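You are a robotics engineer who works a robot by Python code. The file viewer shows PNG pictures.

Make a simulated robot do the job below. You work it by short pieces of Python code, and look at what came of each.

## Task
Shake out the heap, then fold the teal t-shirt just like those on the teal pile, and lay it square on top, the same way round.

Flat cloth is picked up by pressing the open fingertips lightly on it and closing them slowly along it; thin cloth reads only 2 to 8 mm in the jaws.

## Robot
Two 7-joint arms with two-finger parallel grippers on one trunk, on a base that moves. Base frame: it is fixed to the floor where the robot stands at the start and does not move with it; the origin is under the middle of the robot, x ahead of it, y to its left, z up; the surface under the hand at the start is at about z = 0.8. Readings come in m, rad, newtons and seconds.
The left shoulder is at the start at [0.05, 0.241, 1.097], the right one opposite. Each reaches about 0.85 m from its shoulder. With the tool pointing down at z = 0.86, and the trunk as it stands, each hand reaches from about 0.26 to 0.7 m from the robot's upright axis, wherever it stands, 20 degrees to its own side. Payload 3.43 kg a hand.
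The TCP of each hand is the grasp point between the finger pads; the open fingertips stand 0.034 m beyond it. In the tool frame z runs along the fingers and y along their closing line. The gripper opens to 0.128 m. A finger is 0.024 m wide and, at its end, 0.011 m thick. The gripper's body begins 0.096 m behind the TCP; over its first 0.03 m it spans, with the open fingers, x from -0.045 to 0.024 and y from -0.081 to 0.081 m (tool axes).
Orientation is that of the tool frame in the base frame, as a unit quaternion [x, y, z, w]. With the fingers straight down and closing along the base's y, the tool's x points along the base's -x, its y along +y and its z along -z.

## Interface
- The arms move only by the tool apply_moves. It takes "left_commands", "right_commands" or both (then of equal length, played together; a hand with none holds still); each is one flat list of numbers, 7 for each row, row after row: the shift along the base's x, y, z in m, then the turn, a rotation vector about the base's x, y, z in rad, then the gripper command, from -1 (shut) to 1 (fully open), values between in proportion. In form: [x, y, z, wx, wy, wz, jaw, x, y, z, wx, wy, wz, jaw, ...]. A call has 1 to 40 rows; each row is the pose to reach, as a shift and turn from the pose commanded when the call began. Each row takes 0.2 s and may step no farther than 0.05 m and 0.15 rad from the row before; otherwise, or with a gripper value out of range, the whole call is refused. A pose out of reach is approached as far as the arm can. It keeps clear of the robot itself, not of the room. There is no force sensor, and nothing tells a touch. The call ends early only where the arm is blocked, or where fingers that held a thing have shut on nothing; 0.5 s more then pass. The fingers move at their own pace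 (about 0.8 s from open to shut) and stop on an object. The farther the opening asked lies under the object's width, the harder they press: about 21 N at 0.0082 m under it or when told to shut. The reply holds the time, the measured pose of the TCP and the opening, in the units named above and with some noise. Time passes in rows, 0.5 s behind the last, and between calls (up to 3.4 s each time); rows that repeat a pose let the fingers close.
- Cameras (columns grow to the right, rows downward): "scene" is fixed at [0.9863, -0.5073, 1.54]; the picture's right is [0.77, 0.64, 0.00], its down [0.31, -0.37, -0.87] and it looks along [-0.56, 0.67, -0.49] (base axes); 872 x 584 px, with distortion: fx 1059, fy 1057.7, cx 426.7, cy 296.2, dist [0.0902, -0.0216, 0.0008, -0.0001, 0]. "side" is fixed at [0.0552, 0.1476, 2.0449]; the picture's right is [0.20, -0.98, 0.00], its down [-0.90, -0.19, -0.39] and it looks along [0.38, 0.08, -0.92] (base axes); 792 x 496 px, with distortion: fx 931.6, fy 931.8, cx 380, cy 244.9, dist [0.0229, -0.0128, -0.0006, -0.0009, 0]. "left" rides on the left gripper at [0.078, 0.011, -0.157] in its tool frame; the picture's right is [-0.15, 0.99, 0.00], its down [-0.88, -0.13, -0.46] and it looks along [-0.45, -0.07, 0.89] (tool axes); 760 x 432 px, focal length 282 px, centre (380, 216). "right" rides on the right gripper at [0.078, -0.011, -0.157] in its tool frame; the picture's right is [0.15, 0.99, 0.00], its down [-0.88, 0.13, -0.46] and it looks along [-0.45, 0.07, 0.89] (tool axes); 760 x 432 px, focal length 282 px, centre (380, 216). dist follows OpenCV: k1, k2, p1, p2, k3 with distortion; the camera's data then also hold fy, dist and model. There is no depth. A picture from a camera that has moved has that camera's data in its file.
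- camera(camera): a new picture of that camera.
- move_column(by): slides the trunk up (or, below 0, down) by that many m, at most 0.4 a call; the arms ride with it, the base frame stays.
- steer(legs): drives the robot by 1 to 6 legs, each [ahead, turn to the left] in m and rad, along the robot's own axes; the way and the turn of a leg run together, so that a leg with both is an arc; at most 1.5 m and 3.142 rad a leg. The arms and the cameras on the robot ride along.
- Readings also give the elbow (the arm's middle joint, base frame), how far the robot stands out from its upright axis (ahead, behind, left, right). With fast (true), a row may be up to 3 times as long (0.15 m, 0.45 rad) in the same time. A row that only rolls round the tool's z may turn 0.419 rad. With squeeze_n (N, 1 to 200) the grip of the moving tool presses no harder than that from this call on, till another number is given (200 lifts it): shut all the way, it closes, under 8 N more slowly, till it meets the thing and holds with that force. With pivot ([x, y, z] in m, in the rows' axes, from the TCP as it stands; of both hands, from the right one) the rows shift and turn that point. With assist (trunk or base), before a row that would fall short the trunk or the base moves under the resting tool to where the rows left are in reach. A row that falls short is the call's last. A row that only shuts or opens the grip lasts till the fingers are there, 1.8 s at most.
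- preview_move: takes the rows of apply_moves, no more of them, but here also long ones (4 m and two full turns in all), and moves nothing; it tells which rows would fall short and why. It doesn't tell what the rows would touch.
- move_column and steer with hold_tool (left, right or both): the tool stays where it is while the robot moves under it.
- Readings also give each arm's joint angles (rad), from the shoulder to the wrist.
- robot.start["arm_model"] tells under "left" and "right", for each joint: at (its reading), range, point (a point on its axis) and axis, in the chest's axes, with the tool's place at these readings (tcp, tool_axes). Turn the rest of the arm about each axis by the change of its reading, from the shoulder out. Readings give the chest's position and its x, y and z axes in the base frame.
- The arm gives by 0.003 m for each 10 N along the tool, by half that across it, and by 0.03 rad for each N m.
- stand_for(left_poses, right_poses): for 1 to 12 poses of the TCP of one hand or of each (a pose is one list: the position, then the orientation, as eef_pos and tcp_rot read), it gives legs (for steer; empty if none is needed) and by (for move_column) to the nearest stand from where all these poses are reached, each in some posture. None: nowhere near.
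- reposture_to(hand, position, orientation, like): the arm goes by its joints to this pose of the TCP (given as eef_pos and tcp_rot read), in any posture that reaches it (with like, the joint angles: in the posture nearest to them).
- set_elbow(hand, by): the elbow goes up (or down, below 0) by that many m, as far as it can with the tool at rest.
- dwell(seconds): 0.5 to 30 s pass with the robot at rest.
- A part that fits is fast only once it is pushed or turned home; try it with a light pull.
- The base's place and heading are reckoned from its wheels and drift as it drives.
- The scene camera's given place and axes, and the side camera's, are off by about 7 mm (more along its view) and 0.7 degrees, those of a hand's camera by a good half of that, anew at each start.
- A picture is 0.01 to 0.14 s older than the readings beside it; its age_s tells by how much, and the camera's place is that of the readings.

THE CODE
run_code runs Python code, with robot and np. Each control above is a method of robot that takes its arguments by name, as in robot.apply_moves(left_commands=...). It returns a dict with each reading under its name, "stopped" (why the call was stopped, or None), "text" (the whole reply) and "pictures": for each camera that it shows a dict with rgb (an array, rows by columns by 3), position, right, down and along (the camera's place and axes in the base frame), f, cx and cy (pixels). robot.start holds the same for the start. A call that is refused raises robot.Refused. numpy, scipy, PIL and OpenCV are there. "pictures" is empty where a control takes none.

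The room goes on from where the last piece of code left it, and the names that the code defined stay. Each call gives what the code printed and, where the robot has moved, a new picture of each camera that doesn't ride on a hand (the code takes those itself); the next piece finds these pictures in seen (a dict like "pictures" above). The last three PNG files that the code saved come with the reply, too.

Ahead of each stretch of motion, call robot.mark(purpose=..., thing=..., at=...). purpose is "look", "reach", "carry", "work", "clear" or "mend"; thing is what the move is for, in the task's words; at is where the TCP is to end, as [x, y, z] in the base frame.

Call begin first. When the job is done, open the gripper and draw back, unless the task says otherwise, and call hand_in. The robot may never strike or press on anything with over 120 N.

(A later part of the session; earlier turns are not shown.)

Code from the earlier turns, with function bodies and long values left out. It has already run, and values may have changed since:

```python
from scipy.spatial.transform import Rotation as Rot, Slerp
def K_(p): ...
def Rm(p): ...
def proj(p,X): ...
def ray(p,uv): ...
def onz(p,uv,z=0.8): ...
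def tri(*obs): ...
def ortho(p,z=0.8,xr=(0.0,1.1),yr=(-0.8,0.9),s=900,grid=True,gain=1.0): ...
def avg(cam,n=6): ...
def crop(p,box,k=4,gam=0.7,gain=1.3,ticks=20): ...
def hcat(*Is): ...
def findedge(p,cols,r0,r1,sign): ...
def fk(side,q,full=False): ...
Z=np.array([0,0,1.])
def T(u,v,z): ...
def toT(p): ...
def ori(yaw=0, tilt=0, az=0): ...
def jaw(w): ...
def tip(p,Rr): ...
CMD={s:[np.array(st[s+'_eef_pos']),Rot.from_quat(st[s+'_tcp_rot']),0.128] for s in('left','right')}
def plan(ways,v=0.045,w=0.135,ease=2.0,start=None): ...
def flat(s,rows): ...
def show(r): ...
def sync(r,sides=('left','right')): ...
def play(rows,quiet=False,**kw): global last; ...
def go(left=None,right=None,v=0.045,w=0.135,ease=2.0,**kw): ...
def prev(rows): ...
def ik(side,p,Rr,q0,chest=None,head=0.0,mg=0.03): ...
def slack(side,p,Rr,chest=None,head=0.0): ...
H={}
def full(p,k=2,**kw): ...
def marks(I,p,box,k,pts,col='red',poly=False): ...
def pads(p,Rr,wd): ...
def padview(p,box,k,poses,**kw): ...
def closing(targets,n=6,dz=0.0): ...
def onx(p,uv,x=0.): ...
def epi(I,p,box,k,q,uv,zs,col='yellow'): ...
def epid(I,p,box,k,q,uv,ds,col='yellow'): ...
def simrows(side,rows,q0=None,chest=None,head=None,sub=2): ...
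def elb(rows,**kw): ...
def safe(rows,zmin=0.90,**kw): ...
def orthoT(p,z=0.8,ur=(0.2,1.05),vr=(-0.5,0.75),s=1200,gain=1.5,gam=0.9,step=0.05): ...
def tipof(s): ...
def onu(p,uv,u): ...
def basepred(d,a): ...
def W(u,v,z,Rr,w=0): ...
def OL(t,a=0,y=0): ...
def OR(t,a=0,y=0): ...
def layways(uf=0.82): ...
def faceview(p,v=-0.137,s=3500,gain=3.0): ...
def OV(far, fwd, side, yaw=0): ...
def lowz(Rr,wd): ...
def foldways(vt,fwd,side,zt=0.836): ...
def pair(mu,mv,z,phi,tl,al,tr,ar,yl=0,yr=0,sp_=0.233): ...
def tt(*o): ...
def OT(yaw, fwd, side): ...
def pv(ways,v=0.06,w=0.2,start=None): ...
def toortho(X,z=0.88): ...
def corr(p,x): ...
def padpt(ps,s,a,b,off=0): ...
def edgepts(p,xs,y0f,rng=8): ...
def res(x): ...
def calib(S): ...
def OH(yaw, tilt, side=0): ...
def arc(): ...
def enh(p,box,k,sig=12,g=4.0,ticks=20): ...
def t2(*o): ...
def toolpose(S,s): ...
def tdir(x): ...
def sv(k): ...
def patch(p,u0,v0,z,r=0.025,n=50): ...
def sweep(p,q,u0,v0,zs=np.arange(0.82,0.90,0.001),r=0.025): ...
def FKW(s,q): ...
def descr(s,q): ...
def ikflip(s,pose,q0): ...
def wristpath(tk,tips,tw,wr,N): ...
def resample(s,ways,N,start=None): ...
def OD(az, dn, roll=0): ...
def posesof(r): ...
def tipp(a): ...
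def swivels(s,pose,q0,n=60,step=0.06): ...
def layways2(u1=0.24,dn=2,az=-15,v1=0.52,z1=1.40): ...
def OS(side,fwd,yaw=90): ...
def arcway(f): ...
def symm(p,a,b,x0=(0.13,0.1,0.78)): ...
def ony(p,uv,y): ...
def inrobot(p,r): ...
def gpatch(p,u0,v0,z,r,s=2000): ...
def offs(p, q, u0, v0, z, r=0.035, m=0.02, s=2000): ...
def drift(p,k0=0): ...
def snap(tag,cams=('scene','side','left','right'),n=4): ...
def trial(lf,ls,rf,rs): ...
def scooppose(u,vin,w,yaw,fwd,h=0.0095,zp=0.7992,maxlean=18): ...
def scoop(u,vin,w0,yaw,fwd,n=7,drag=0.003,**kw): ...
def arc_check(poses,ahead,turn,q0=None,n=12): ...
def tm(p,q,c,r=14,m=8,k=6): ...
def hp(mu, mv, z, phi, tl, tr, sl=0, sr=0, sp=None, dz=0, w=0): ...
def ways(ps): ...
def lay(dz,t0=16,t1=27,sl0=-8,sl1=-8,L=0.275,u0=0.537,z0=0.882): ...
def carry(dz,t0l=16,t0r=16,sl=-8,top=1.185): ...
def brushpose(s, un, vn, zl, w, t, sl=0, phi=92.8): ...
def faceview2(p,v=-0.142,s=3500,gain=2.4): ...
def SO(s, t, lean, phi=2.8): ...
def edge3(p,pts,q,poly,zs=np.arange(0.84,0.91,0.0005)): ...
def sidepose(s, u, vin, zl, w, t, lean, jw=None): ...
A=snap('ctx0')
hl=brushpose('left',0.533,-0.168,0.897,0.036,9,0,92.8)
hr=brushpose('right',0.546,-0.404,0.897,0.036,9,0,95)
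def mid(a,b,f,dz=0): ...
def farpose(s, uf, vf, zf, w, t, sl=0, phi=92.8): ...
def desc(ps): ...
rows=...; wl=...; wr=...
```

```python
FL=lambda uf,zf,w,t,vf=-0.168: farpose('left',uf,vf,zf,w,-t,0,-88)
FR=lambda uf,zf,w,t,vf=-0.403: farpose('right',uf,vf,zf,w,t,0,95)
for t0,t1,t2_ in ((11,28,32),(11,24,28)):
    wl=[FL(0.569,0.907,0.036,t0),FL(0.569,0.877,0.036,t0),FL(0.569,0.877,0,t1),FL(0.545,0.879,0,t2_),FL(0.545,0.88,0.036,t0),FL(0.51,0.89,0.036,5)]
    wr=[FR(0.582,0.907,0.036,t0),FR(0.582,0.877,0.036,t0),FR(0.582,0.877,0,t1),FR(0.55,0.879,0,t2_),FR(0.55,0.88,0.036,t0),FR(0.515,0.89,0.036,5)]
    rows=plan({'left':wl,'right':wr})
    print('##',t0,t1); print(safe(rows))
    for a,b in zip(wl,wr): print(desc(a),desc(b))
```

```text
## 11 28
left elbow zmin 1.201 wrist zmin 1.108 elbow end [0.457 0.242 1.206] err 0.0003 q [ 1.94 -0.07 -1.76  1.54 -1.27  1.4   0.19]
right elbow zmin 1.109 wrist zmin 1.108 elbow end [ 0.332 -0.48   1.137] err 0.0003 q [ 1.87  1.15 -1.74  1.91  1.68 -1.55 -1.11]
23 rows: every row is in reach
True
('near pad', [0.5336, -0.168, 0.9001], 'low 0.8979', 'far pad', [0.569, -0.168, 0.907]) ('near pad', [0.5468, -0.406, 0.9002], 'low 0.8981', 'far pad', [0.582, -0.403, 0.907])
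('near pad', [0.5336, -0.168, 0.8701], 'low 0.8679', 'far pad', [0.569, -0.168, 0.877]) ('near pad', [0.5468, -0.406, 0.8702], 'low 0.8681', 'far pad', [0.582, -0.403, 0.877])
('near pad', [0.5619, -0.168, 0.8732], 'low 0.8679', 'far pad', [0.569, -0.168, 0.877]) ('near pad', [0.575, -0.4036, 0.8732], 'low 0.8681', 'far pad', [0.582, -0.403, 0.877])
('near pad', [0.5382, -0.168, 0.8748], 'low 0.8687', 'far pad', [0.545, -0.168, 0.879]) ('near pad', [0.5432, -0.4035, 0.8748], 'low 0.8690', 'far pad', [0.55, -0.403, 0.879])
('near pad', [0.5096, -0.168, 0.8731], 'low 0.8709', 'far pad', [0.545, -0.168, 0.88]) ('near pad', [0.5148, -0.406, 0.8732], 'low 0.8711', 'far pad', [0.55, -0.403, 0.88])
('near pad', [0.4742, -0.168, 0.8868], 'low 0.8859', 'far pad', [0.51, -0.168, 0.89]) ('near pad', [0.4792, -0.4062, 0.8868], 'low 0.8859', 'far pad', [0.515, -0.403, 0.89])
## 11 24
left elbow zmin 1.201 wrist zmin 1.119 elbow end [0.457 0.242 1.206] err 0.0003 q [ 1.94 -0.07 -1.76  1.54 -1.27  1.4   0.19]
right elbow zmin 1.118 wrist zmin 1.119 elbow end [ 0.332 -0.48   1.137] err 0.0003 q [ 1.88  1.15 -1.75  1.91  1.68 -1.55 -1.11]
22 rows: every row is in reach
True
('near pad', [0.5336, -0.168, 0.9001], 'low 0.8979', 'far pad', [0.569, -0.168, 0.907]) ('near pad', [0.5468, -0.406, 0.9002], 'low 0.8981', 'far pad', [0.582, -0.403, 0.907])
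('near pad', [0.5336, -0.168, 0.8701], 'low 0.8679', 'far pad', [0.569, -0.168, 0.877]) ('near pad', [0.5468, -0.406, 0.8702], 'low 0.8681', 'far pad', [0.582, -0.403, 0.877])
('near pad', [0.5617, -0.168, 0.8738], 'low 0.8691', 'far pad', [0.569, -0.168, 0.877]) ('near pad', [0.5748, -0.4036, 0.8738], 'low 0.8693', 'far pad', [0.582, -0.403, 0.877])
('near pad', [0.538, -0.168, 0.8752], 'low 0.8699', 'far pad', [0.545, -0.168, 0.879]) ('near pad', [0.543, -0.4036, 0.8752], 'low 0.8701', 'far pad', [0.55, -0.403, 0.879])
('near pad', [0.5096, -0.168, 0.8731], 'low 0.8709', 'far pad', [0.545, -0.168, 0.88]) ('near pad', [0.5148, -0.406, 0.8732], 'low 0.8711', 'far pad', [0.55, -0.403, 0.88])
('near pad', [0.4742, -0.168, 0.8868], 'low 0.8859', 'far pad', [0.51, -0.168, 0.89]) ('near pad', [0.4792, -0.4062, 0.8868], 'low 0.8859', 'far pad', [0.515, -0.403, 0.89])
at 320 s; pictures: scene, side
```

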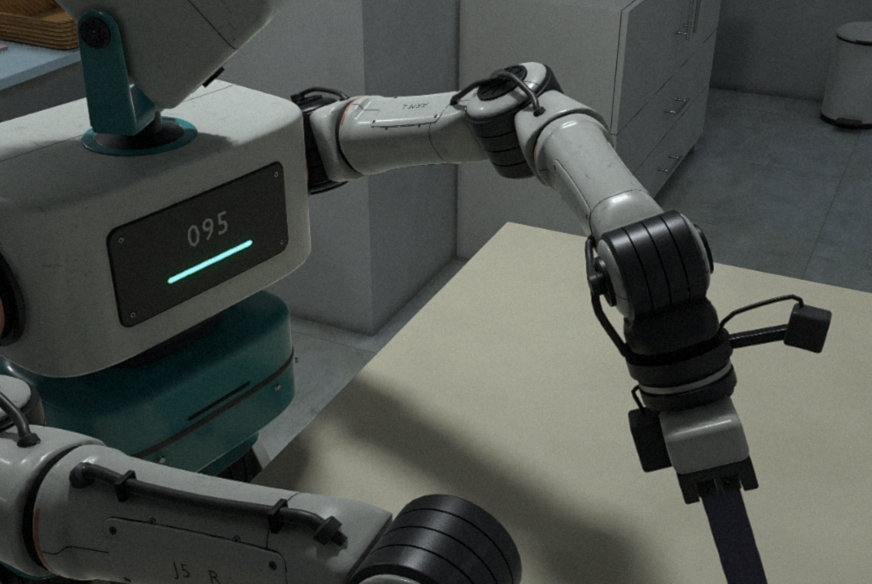

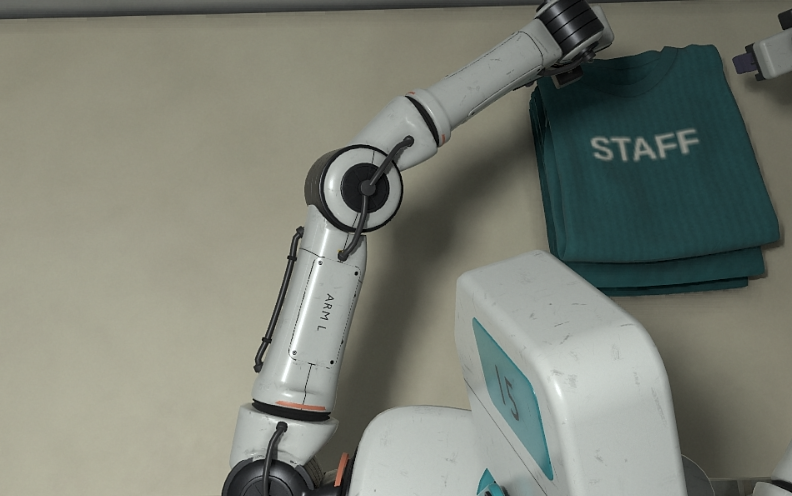

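```python
hl=FL(0.569,0.907,0.038,11); hr=FR(0.582,0.907,0.038,11)
wl=[mid(CMD['left'],hl,0.75,0.012),hl]; wr=[mid(CMD['right'],hr,0.75,0.012),hr]
rows=plan({'left':wl,'right':wr})
if safe(rows):
    robot.mark(purpose='mend',thing='folded teal t-shirt (fold edge, to square it on the pile)',at=hr[0].tolist())
    play(rows)
    A=snap('sq0')
    full(A['left'],2).save('a.png'); full(A['right'],2).save('b.png')
```

```text
left elbow zmin 1.199 wrist zmin 1.168 elbow end [0.454 0.243 1.214] err 0.0002 q [ 1.97 -0.06 -1.79  1.45 -1.33  1.41  0.09]
right elbow zmin 1.143 wrist zmin 1.168 elbow end [ 0.36  -0.461  1.143] err 0.0003 q [ 1.86  1.04 -1.72  1.75  1.65 -1.47 -1.16]
16 rows: every row is in reach
t=323.7 stopped=None
 left: [0.5677, -0.0336, 0.9365] T[ 0.5432 -0.1682  0.9365] err [-0.0006 -0.0002 -0.0003] 0.005 w=0.0388 q=[1.972, -0.061, -1.794, 1.449, -1.326, 1.414, 0.094]
 right: [0.6376, -0.26, 0.937] T[ 0.557  -0.4048  0.937 ] err [-0.0001  0.0004  0.0002] 0.003 w=0.0391 q=[1.843, 1.038, -1.7, 1.749, 1.646, -1.471, -1.159]
 chest [0.1257, 0.0299, 1.0969] base [0.1281, 0.0311, 0.033]
at 324 s; pictures: scene, side, a.png, b.png
```

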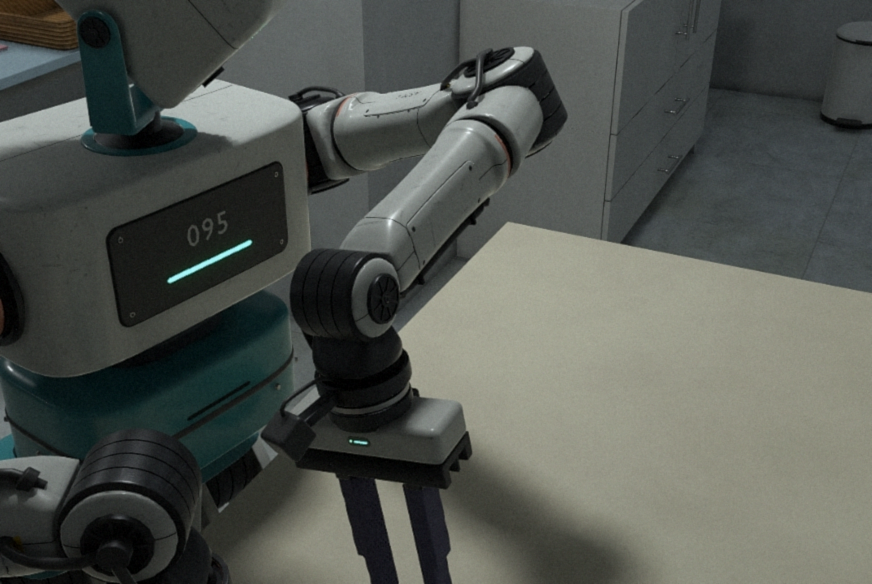

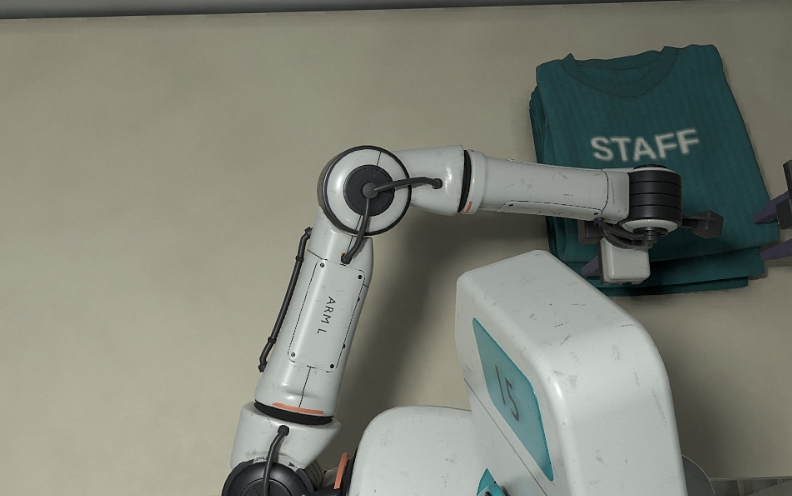

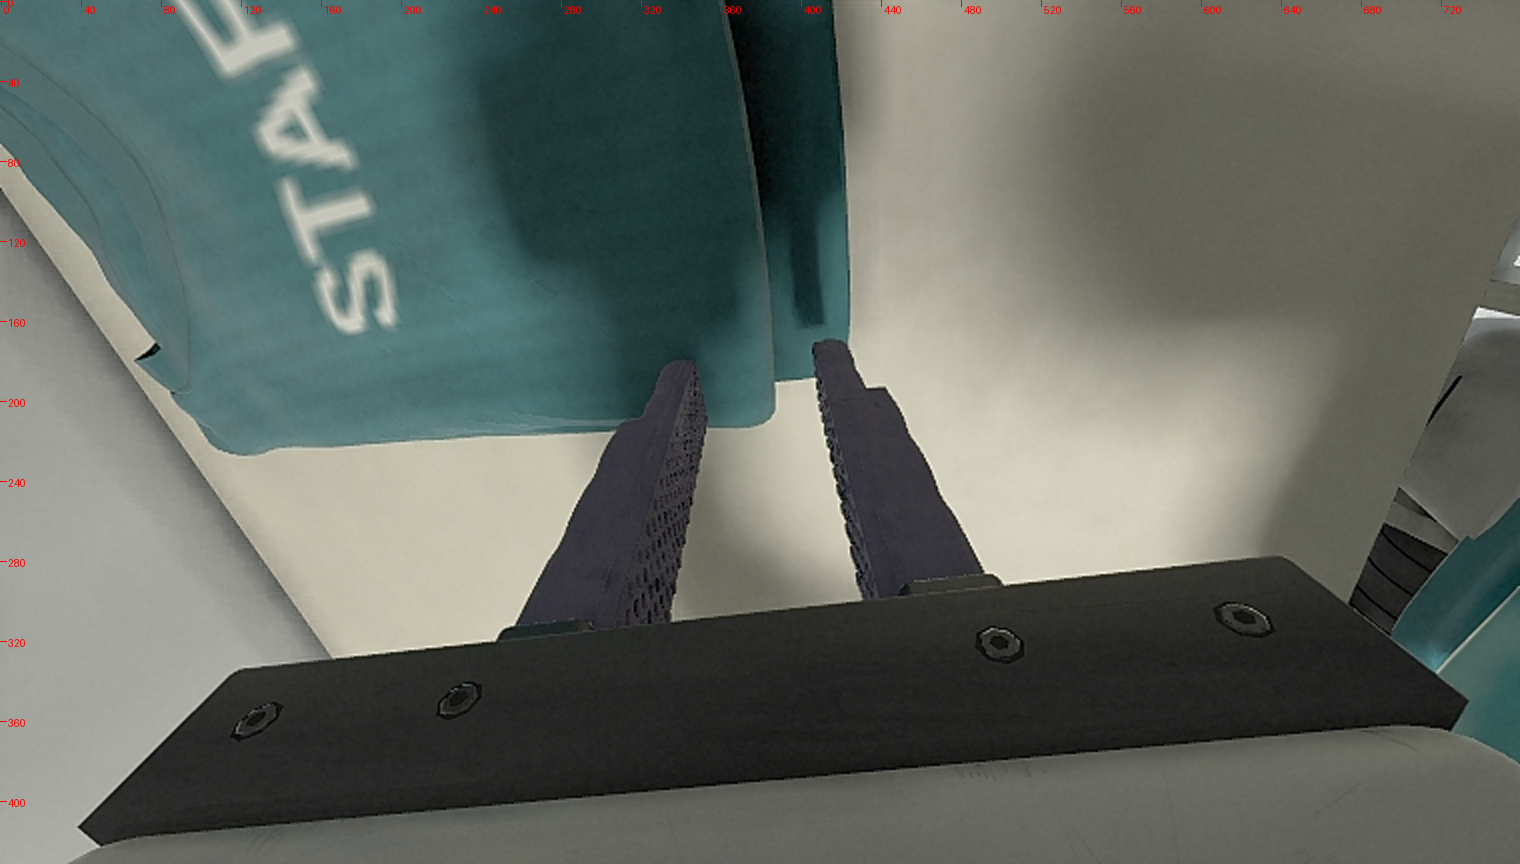

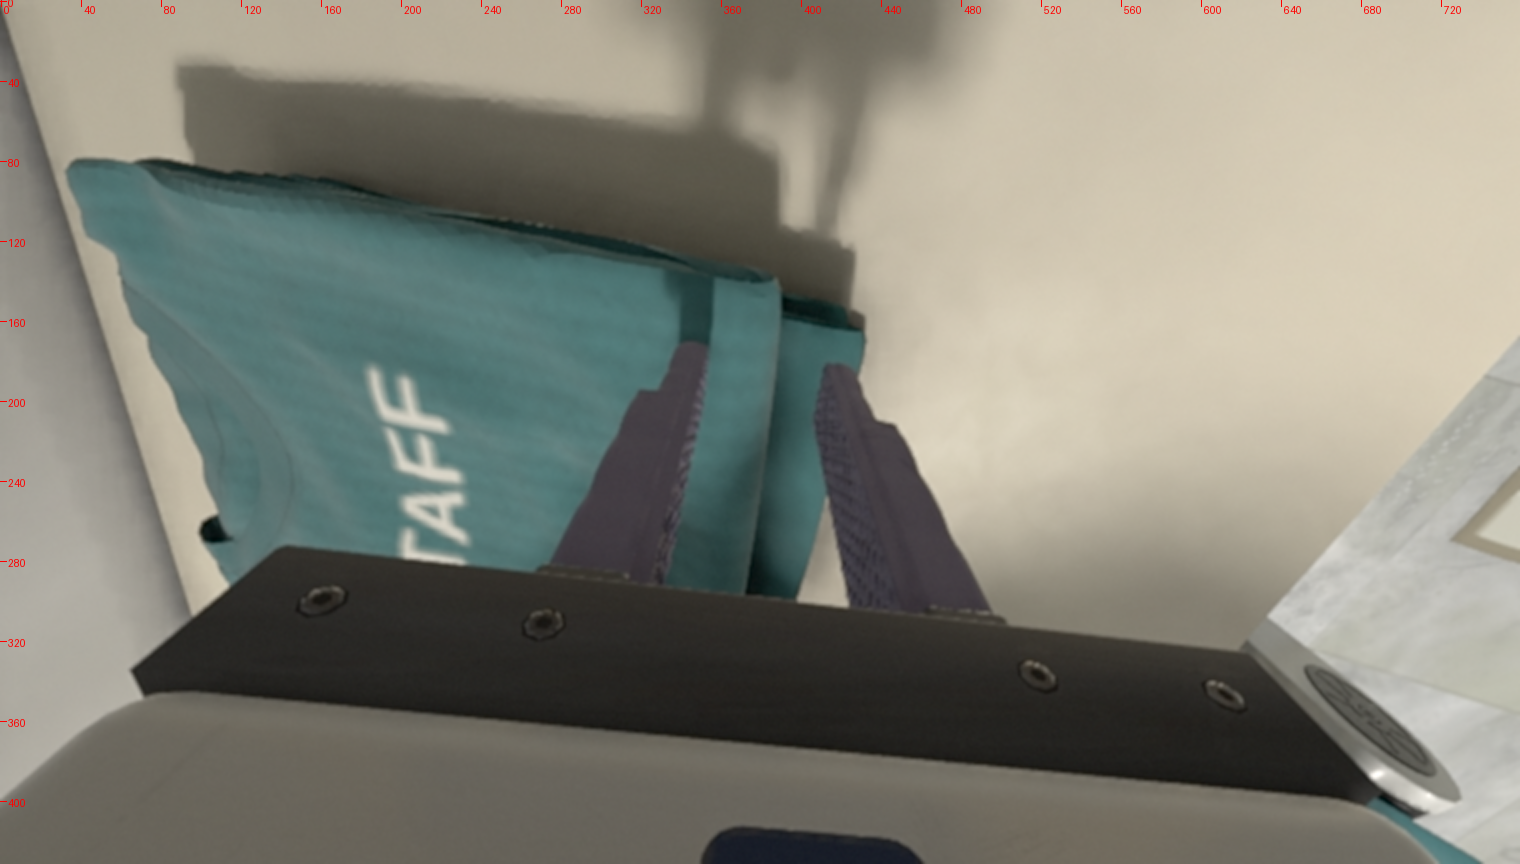

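```python
gl=FL(0.569,0.877,0.038,11); gr=FR(0.582,0.877,0.038,11)
hcat(padview(A['left'],(310,110,450,240),6,[gl],gain=1.6),padview(A['right'],(310,110,450,240),6,[gr],gain=1.6)).save('a.png')
print('pile near R corner',t2(('sq0','right',(431,165)),('ctx0','side',(764,272))))
print('crease R corner',t2(('sq0','right',(389,142)),('ctx0','side',(779,238))))
print('crease L corner',t2(('sq0','left',(385,210)),('ctx0','side',(561,260))))
for z in (0.86,0.865,0.87,0.877,0.885):
    print(z,'L crease',toT(onz(A['left'],(385,170),z)),'L pile',toT(onz(A['left'],(424,160),z)),'R crease',toT(onz(A['right'],(388,175),z)),'R pile',toT(onz(A['right'],(431,170),z)))
orthoT(A['side'],0.875,(0.48,0.92),(-0.46,-0.10),2100,gain=2,step=0.02).save('b.png')
```

```text
pile near R corner ([0.5309, -0.4199, 0.8508], [2.7, 1.7])
crease R corner ([0.5668, -0.4356, 0.8835], [2.2, 1.2])
crease L corner ([0.5516, -0.139, 0.8726], [2.8, 1.8])
0.86 L crease [ 0.5518 -0.1691  0.86  ] L pile [ 0.5191 -0.1748  0.86  ] R crease [ 0.565  -0.4028  0.86  ] R pile [ 0.532  -0.4172  0.86  ]
0.865 L crease [ 0.5507 -0.1708  0.865 ] L pile [ 0.5188 -0.1764  0.865 ] R crease [ 0.5646 -0.4045  0.865 ] R pile [ 0.5323 -0.4186  0.865 ]
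0.87 L crease [ 0.5496 -0.1725  0.87  ] L pile [ 0.5184 -0.178   0.87  ] R crease [ 0.5641 -0.4062  0.87  ] R pile [ 0.5325 -0.42    0.87  ]
0.877 L crease [ 0.5481 -0.1749  0.877 ] L pile [ 0.5179 -0.1802  0.877 ] R crease [ 0.5635 -0.4086  0.877 ] R pile [ 0.5329 -0.422   0.877 ]
0.885 L crease [ 0.5463 -0.1776  0.885 ] L pile [ 0.5174 -0.1827  0.885 ] R crease [ 0.5628 -0.4113  0.885 ] R pile [ 0.5334 -0.4242  0.885 ]
at 324 s; pictures: a.png, b.png
```

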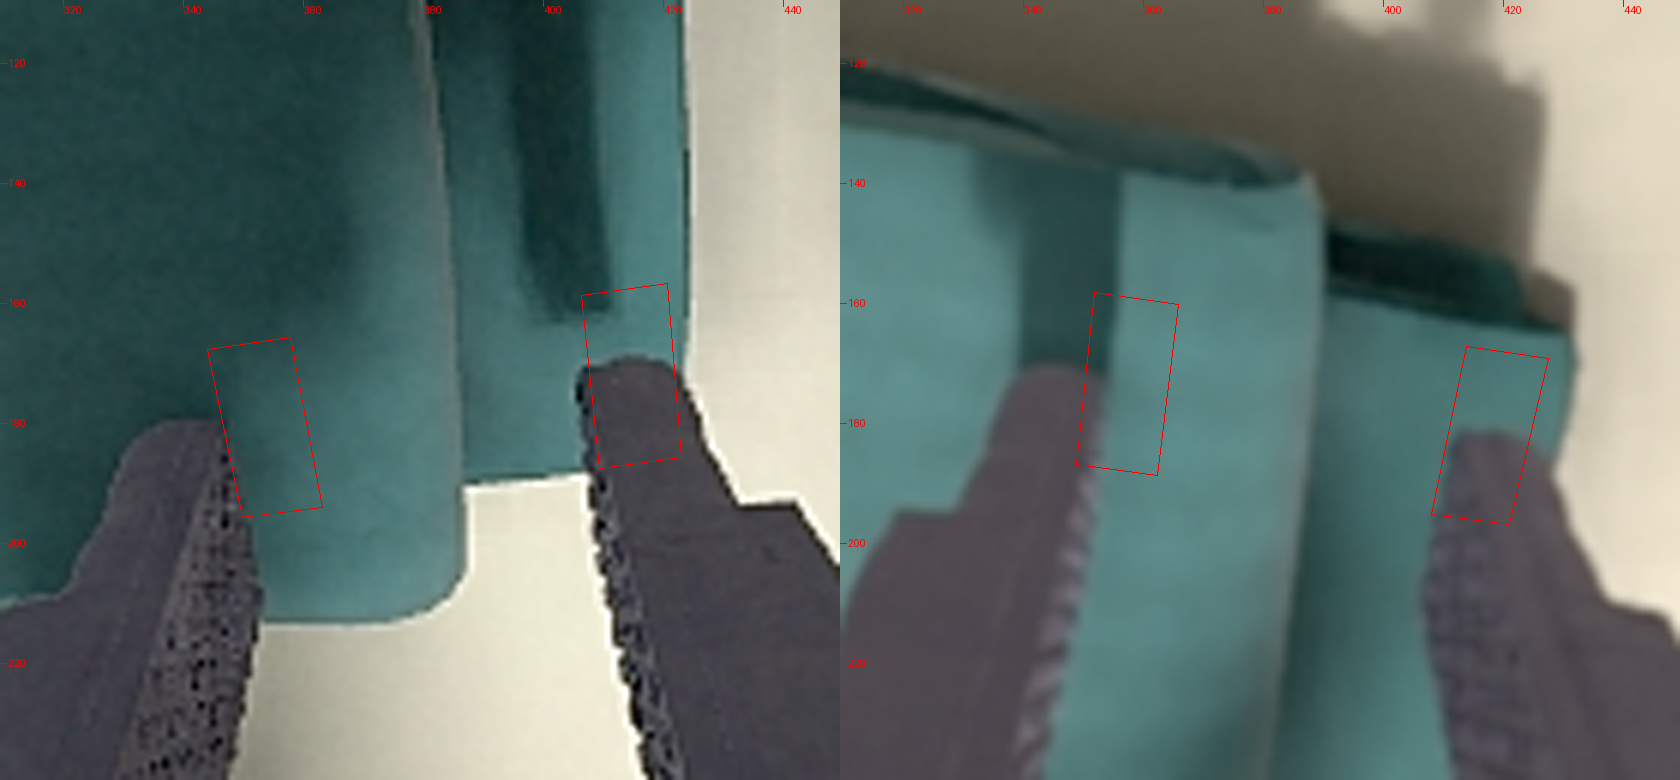

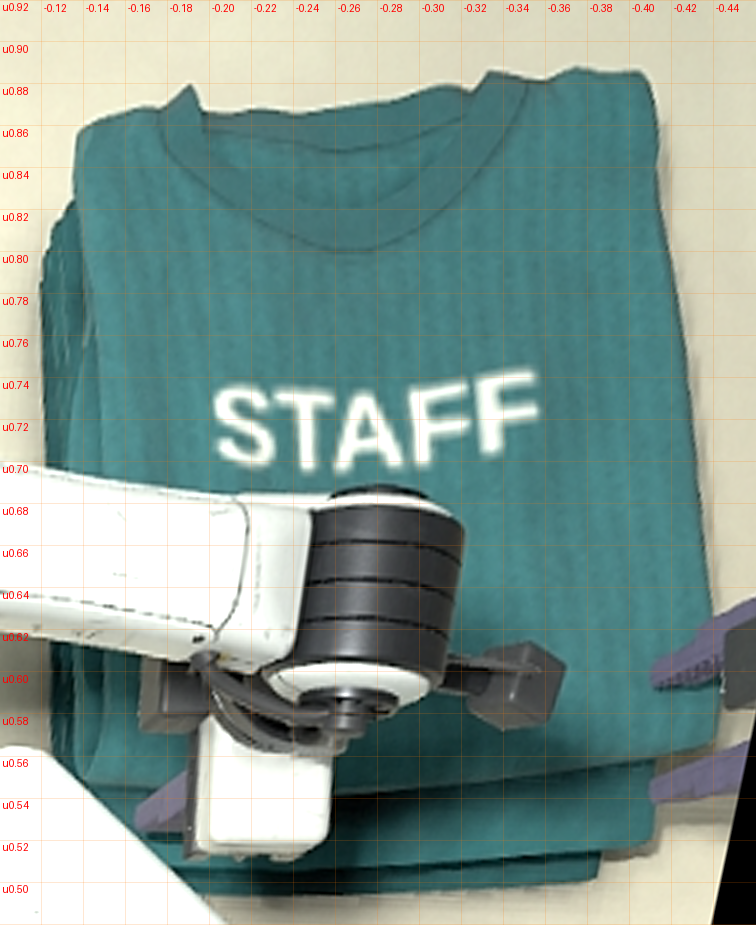

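```python
gl=FL(0.572,0.876,0.038,11); gr=FR(0.587,0.876,0.038,11,-0.404)
rows=plan({'left':[gl],'right':[gr]},v=0.015)
print(desc(gl),desc(gr))
play(rows)
A=snap('sq1')
hcat(padview(A['left'],(310,110,450,240),6,[CMD['left']],gain=1.6),padview(A['right'],(310,110,450,240),6,[CMD['right']],gain=1.6)).save('a.png')
hcat(full(A['left'],1.2),full(A['right'],1.2)).save('b.png')
```

```text
('near pad', [0.5347, -0.168, 0.8688], 'low 0.8666', 'far pad', [0.572, -0.168, 0.876]) ('near pad', [0.5498, -0.4072, 0.8688], 'low 0.8667', 'far pad', [0.587, -0.404, 0.876])
t=325.0 stopped=None
 left: [0.5709, -0.0326, 0.9057] T[ 0.5466 -0.168   0.9057] err [-0.0003  0.0001 -0.0001] 0.004 w=0.0388 q=[1.923, -0.068, -1.836, 1.457, -1.37, 1.367, 0.113]
 right: [0.6427, -0.2595, 0.9058] T[ 0.5621 -0.4055  0.9058] err [-0.0001  0.0007  0.    ] 0.004 w=0.0391 q=[1.778, 1.033, -1.716, 1.744, 1.604, -1.408, -1.157]
 chest [0.1257, 0.03, 1.0969] base [0.1281, 0.0311, 0.033]
at 325 s; pictures: scene, side, a.png, b.png
```

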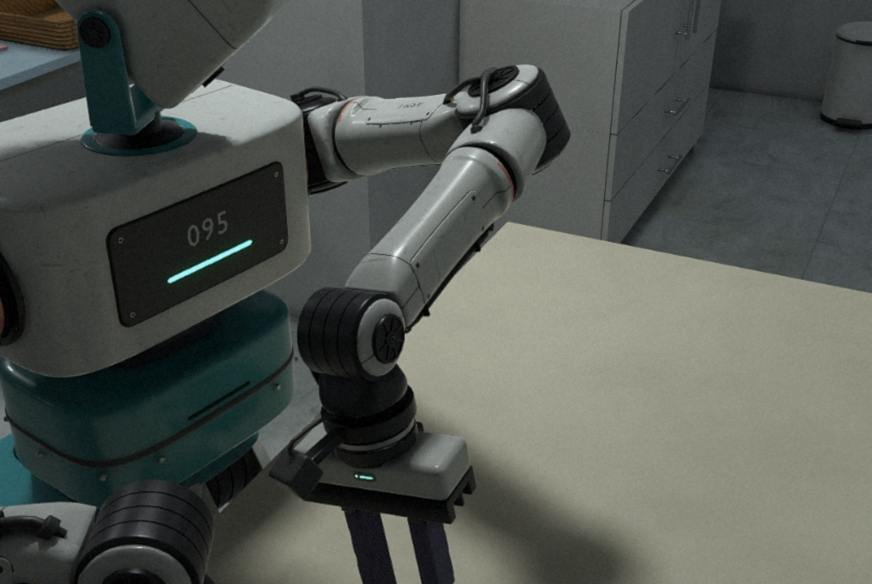

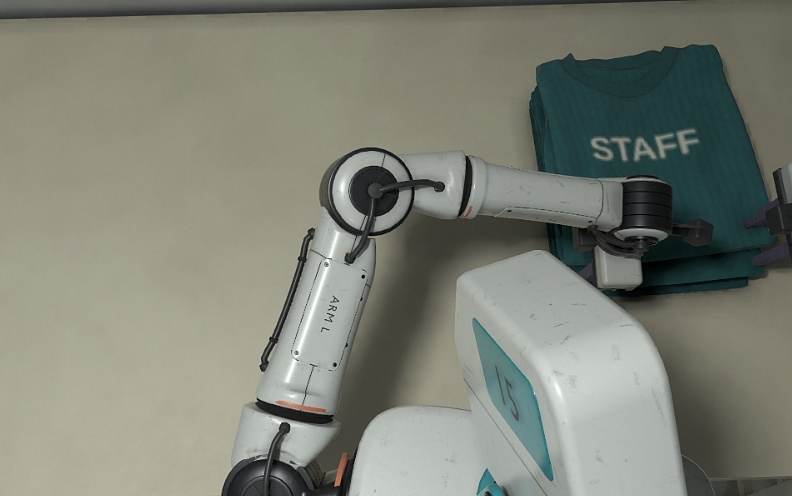

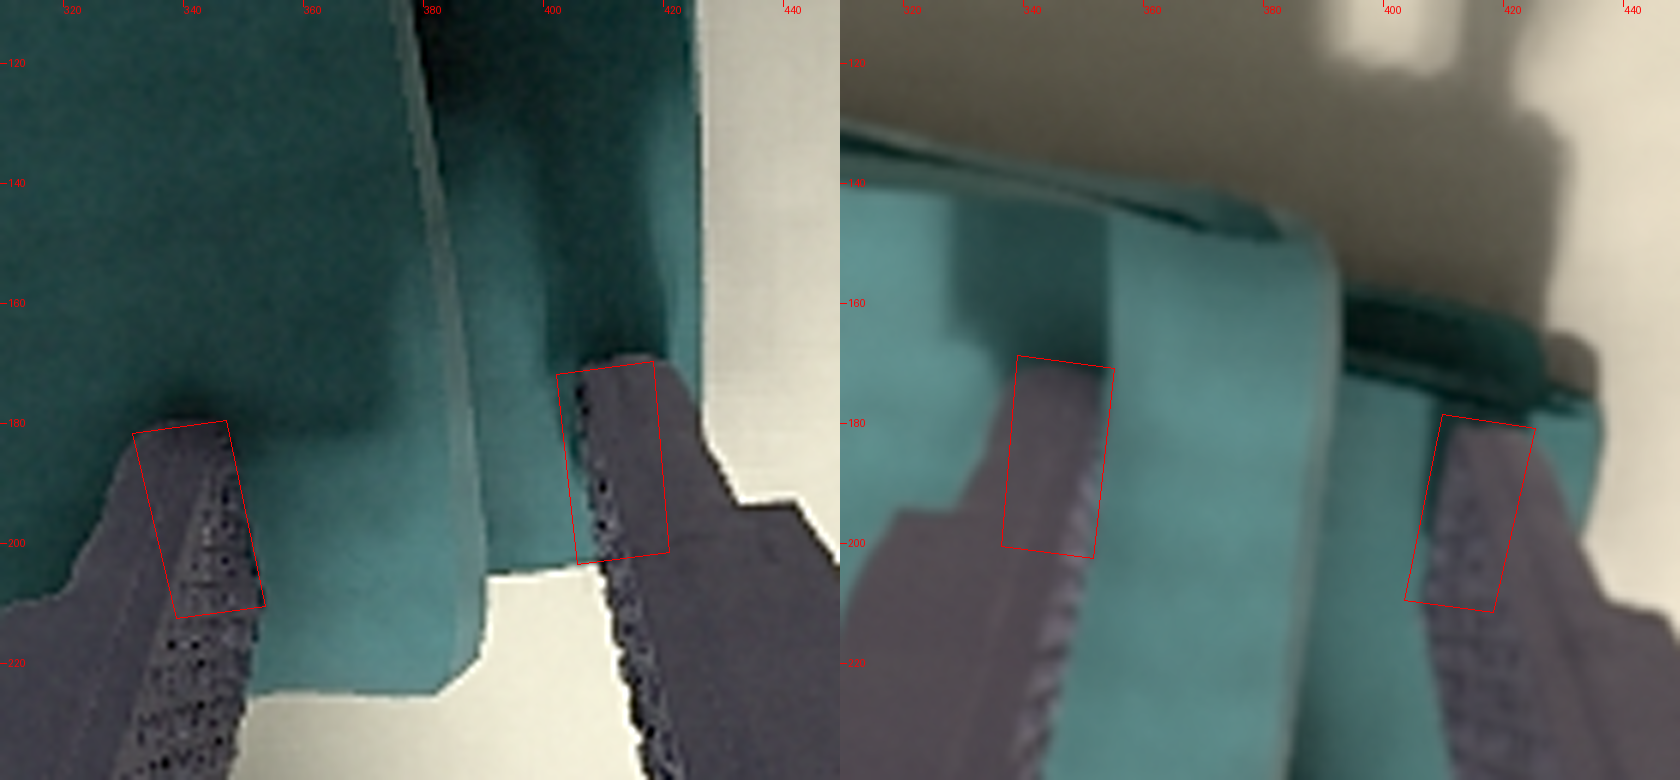

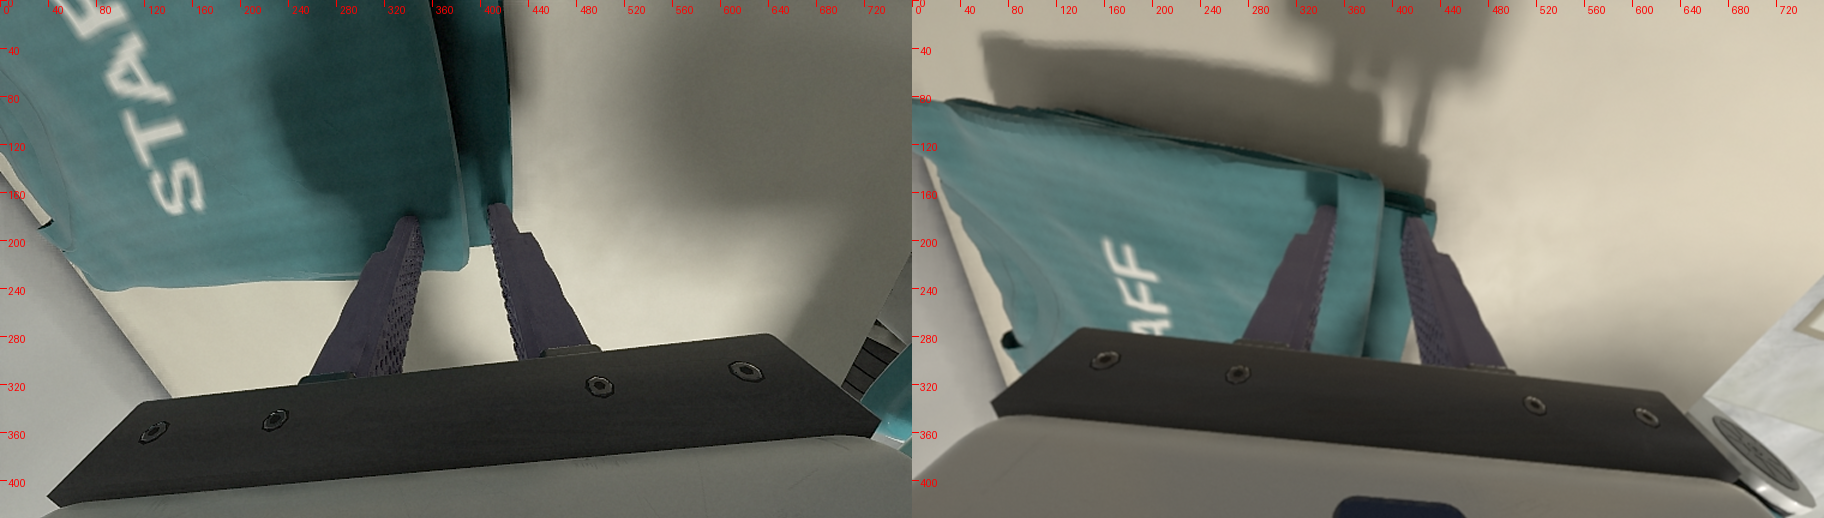

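```python
hcat(crop(A['left'],(380,140,440,215),12,gain=2.2,ticks=5),crop(A['right'],(380,150,445,225),12,gain=1.8,ticks=5)).save('a.png')
for zp in (0.856,0.86,0.865):
    print(zp,'hover shadow edge',toT(onz(H['sq0']['left'],(397.5,158),zp)),toT(onz(H['sq0']['left'],(395,130),zp)),'end',toT(onz(H['sq0']['left'],(403,163),zp)),'now',toT(onz(A['left'],(401,165),zp)),toT(onz(A['left'],(404,185),zp)))
print('pile L edge',t2(('sq0','left',(395,190)),('sq1','left',(400,205))))
print('pile R corner',t2(('sq0','right',(430,165)),('sq1','right',(435,178))))
print('pile R corner',t2(('sq1','right',(435,178)),('ctx0','side',(764,272))))
print('pile R top edge',[toT(onz(A['right'],(400,173),z)) for z in (0.855,0.86,0.865)],[toT(onz(H['ctx0']['side'],(761.5,255),z)) for z in (0.855,0.86,0.865)])
```

```text
0.856 hover shadow edge [ 0.5408 -0.1772  0.856 ] [ 0.5401 -0.1998  0.856 ] end [ 0.5368 -0.1725  0.856 ] now [ 0.537  -0.1808  0.856 ] [ 0.5365 -0.1652  0.856 ]
0.86 hover shadow edge [ 0.5402 -0.1784  0.86  ] [ 0.5395 -0.2006  0.86  ] end [ 0.5362 -0.1738  0.86  ] now [ 0.5364 -0.1821  0.86  ] [ 0.5358 -0.1668  0.86  ]
0.865 hover shadow edge [ 0.5393 -0.1799  0.865 ] [ 0.5387 -0.2016  0.865 ] end [ 0.5354 -0.1754  0.865 ] now [ 0.5356 -0.1837  0.865 ] [ 0.5351 -0.1689  0.865 ]
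pile L edge ([0.5397, -0.1591, 0.8785], [3.1, 3.5])
pile R corner ([0.5331, -0.4171, 0.8446], [0.4, 0.4])
pile R corner ([0.5313, -0.4202, 0.8501], [3.2, 1.7])
pile R top edge [array([ 0.5592, -0.4167,  0.855 ]), array([ 0.559 , -0.4183,  0.86  ]), array([ 0.5587, -0.4199,  0.865 ])] [array([ 0.5525, -0.4206,  0.855 ]), array([ 0.5506, -0.4183,  0.86  ]), array([ 0.5486, -0.416 ,  0.865 ])]
at 325 s; pictures: a.png
```

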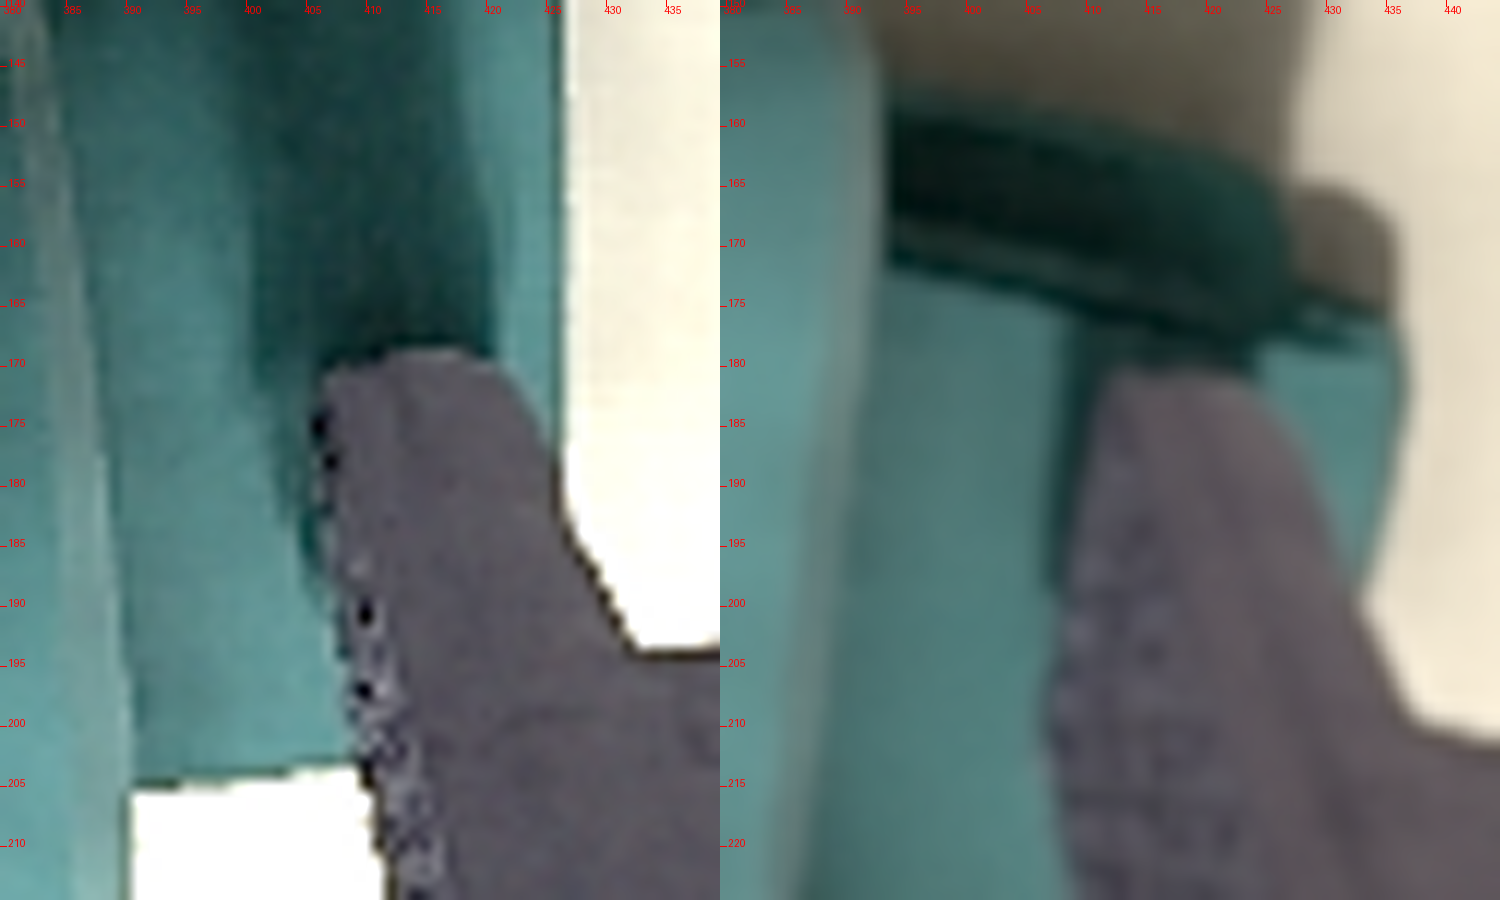

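```python
ws=[0.037,0.034,0.030,0.026,0.022,0.018,0.014,0.011,0.010,0.010]
cm=ws[1:]+[0]; cm[-3:]=[0.005,0,0]
L_=[];R_=[]
for i,(w_,c_) in enumerate(zip(ws,cm)):
    zf=0.8745 if i==0 else 0.8735; zl=0.8635 if i==0 else 0.8625
    t=np.degrees(np.arcsin((zf-zl)/(w_+0.011)))
    a=list(FL(0.572,zf-0.0005,w_,t)); b=list(FR(0.587,zf+0.0005,w_,t,-0.404)); a[2]=b[2]=c_
    L_.append(a);R_.append(b); print(round(t,1),c_)
rows={'left':L_,'right':R_}
if safe(rows):
    play(rows)
    A=snap('sq2')
    hcat(crop(A['left'],(310,110,450,240),6,gain=1.8),crop(A['right'],(310,110,450,240),6,gain=1.6)).save('a.png')
    hcat(full(A['left'],1.2),full(A['right'],1.2)).save('b.png')
    orthoT(A['side'],0.875,(0.48,0.92),(-0.46,-0.10),2100,gain=2,step=0.02).save('c.png')
```

```text
13.2 0.034
14.1 0.03
15.6 0.026
17.3 0.022
19.5 0.018
22.3 0.014
26.1 0.011
30.0 0.005
31.6 0
31.6 0
left elbow zmin 1.201 wrist zmin 1.101 elbow end [0.443 0.207 1.226] err 0.0003 q [ 2.04 -0.18 -1.96  1.64 -1.64  1.33  0.45]
right elbow zmin 1.109 wrist zmin 1.102 elbow end [ 0.302 -0.496  1.109] err 0.0003 q [ 1.71  1.27 -1.72  2.03  1.34 -1.05 -1.04]
10 rows: every row is in reach
t=327.2 stopped=None
 left: [0.5739, -0.0325, 0.8999] T[ 0.5495 -0.1687  0.8999] err [-0.0004 -0.0001  0.0005] 0.002 w=0.0065 q=[2.047, -0.183, -1.963, 1.648, -1.63, 1.318, 0.454]
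 right: [0.6452, -0.2586, 0.9013] T[ 0.5647 -0.4052  0.9013] err [-0.0004  0.0006  0.0009] 0.003 w=0.0072 q=[1.749, 1.267, -1.756, 2.026, 1.344, -1.049, -1.038]
 chest [0.1254, 0.0298, 1.0963] base [0.1281, 0.0311, 0.033]
at 327 s; pictures: scene, side, a.png, b.png, c.png
```

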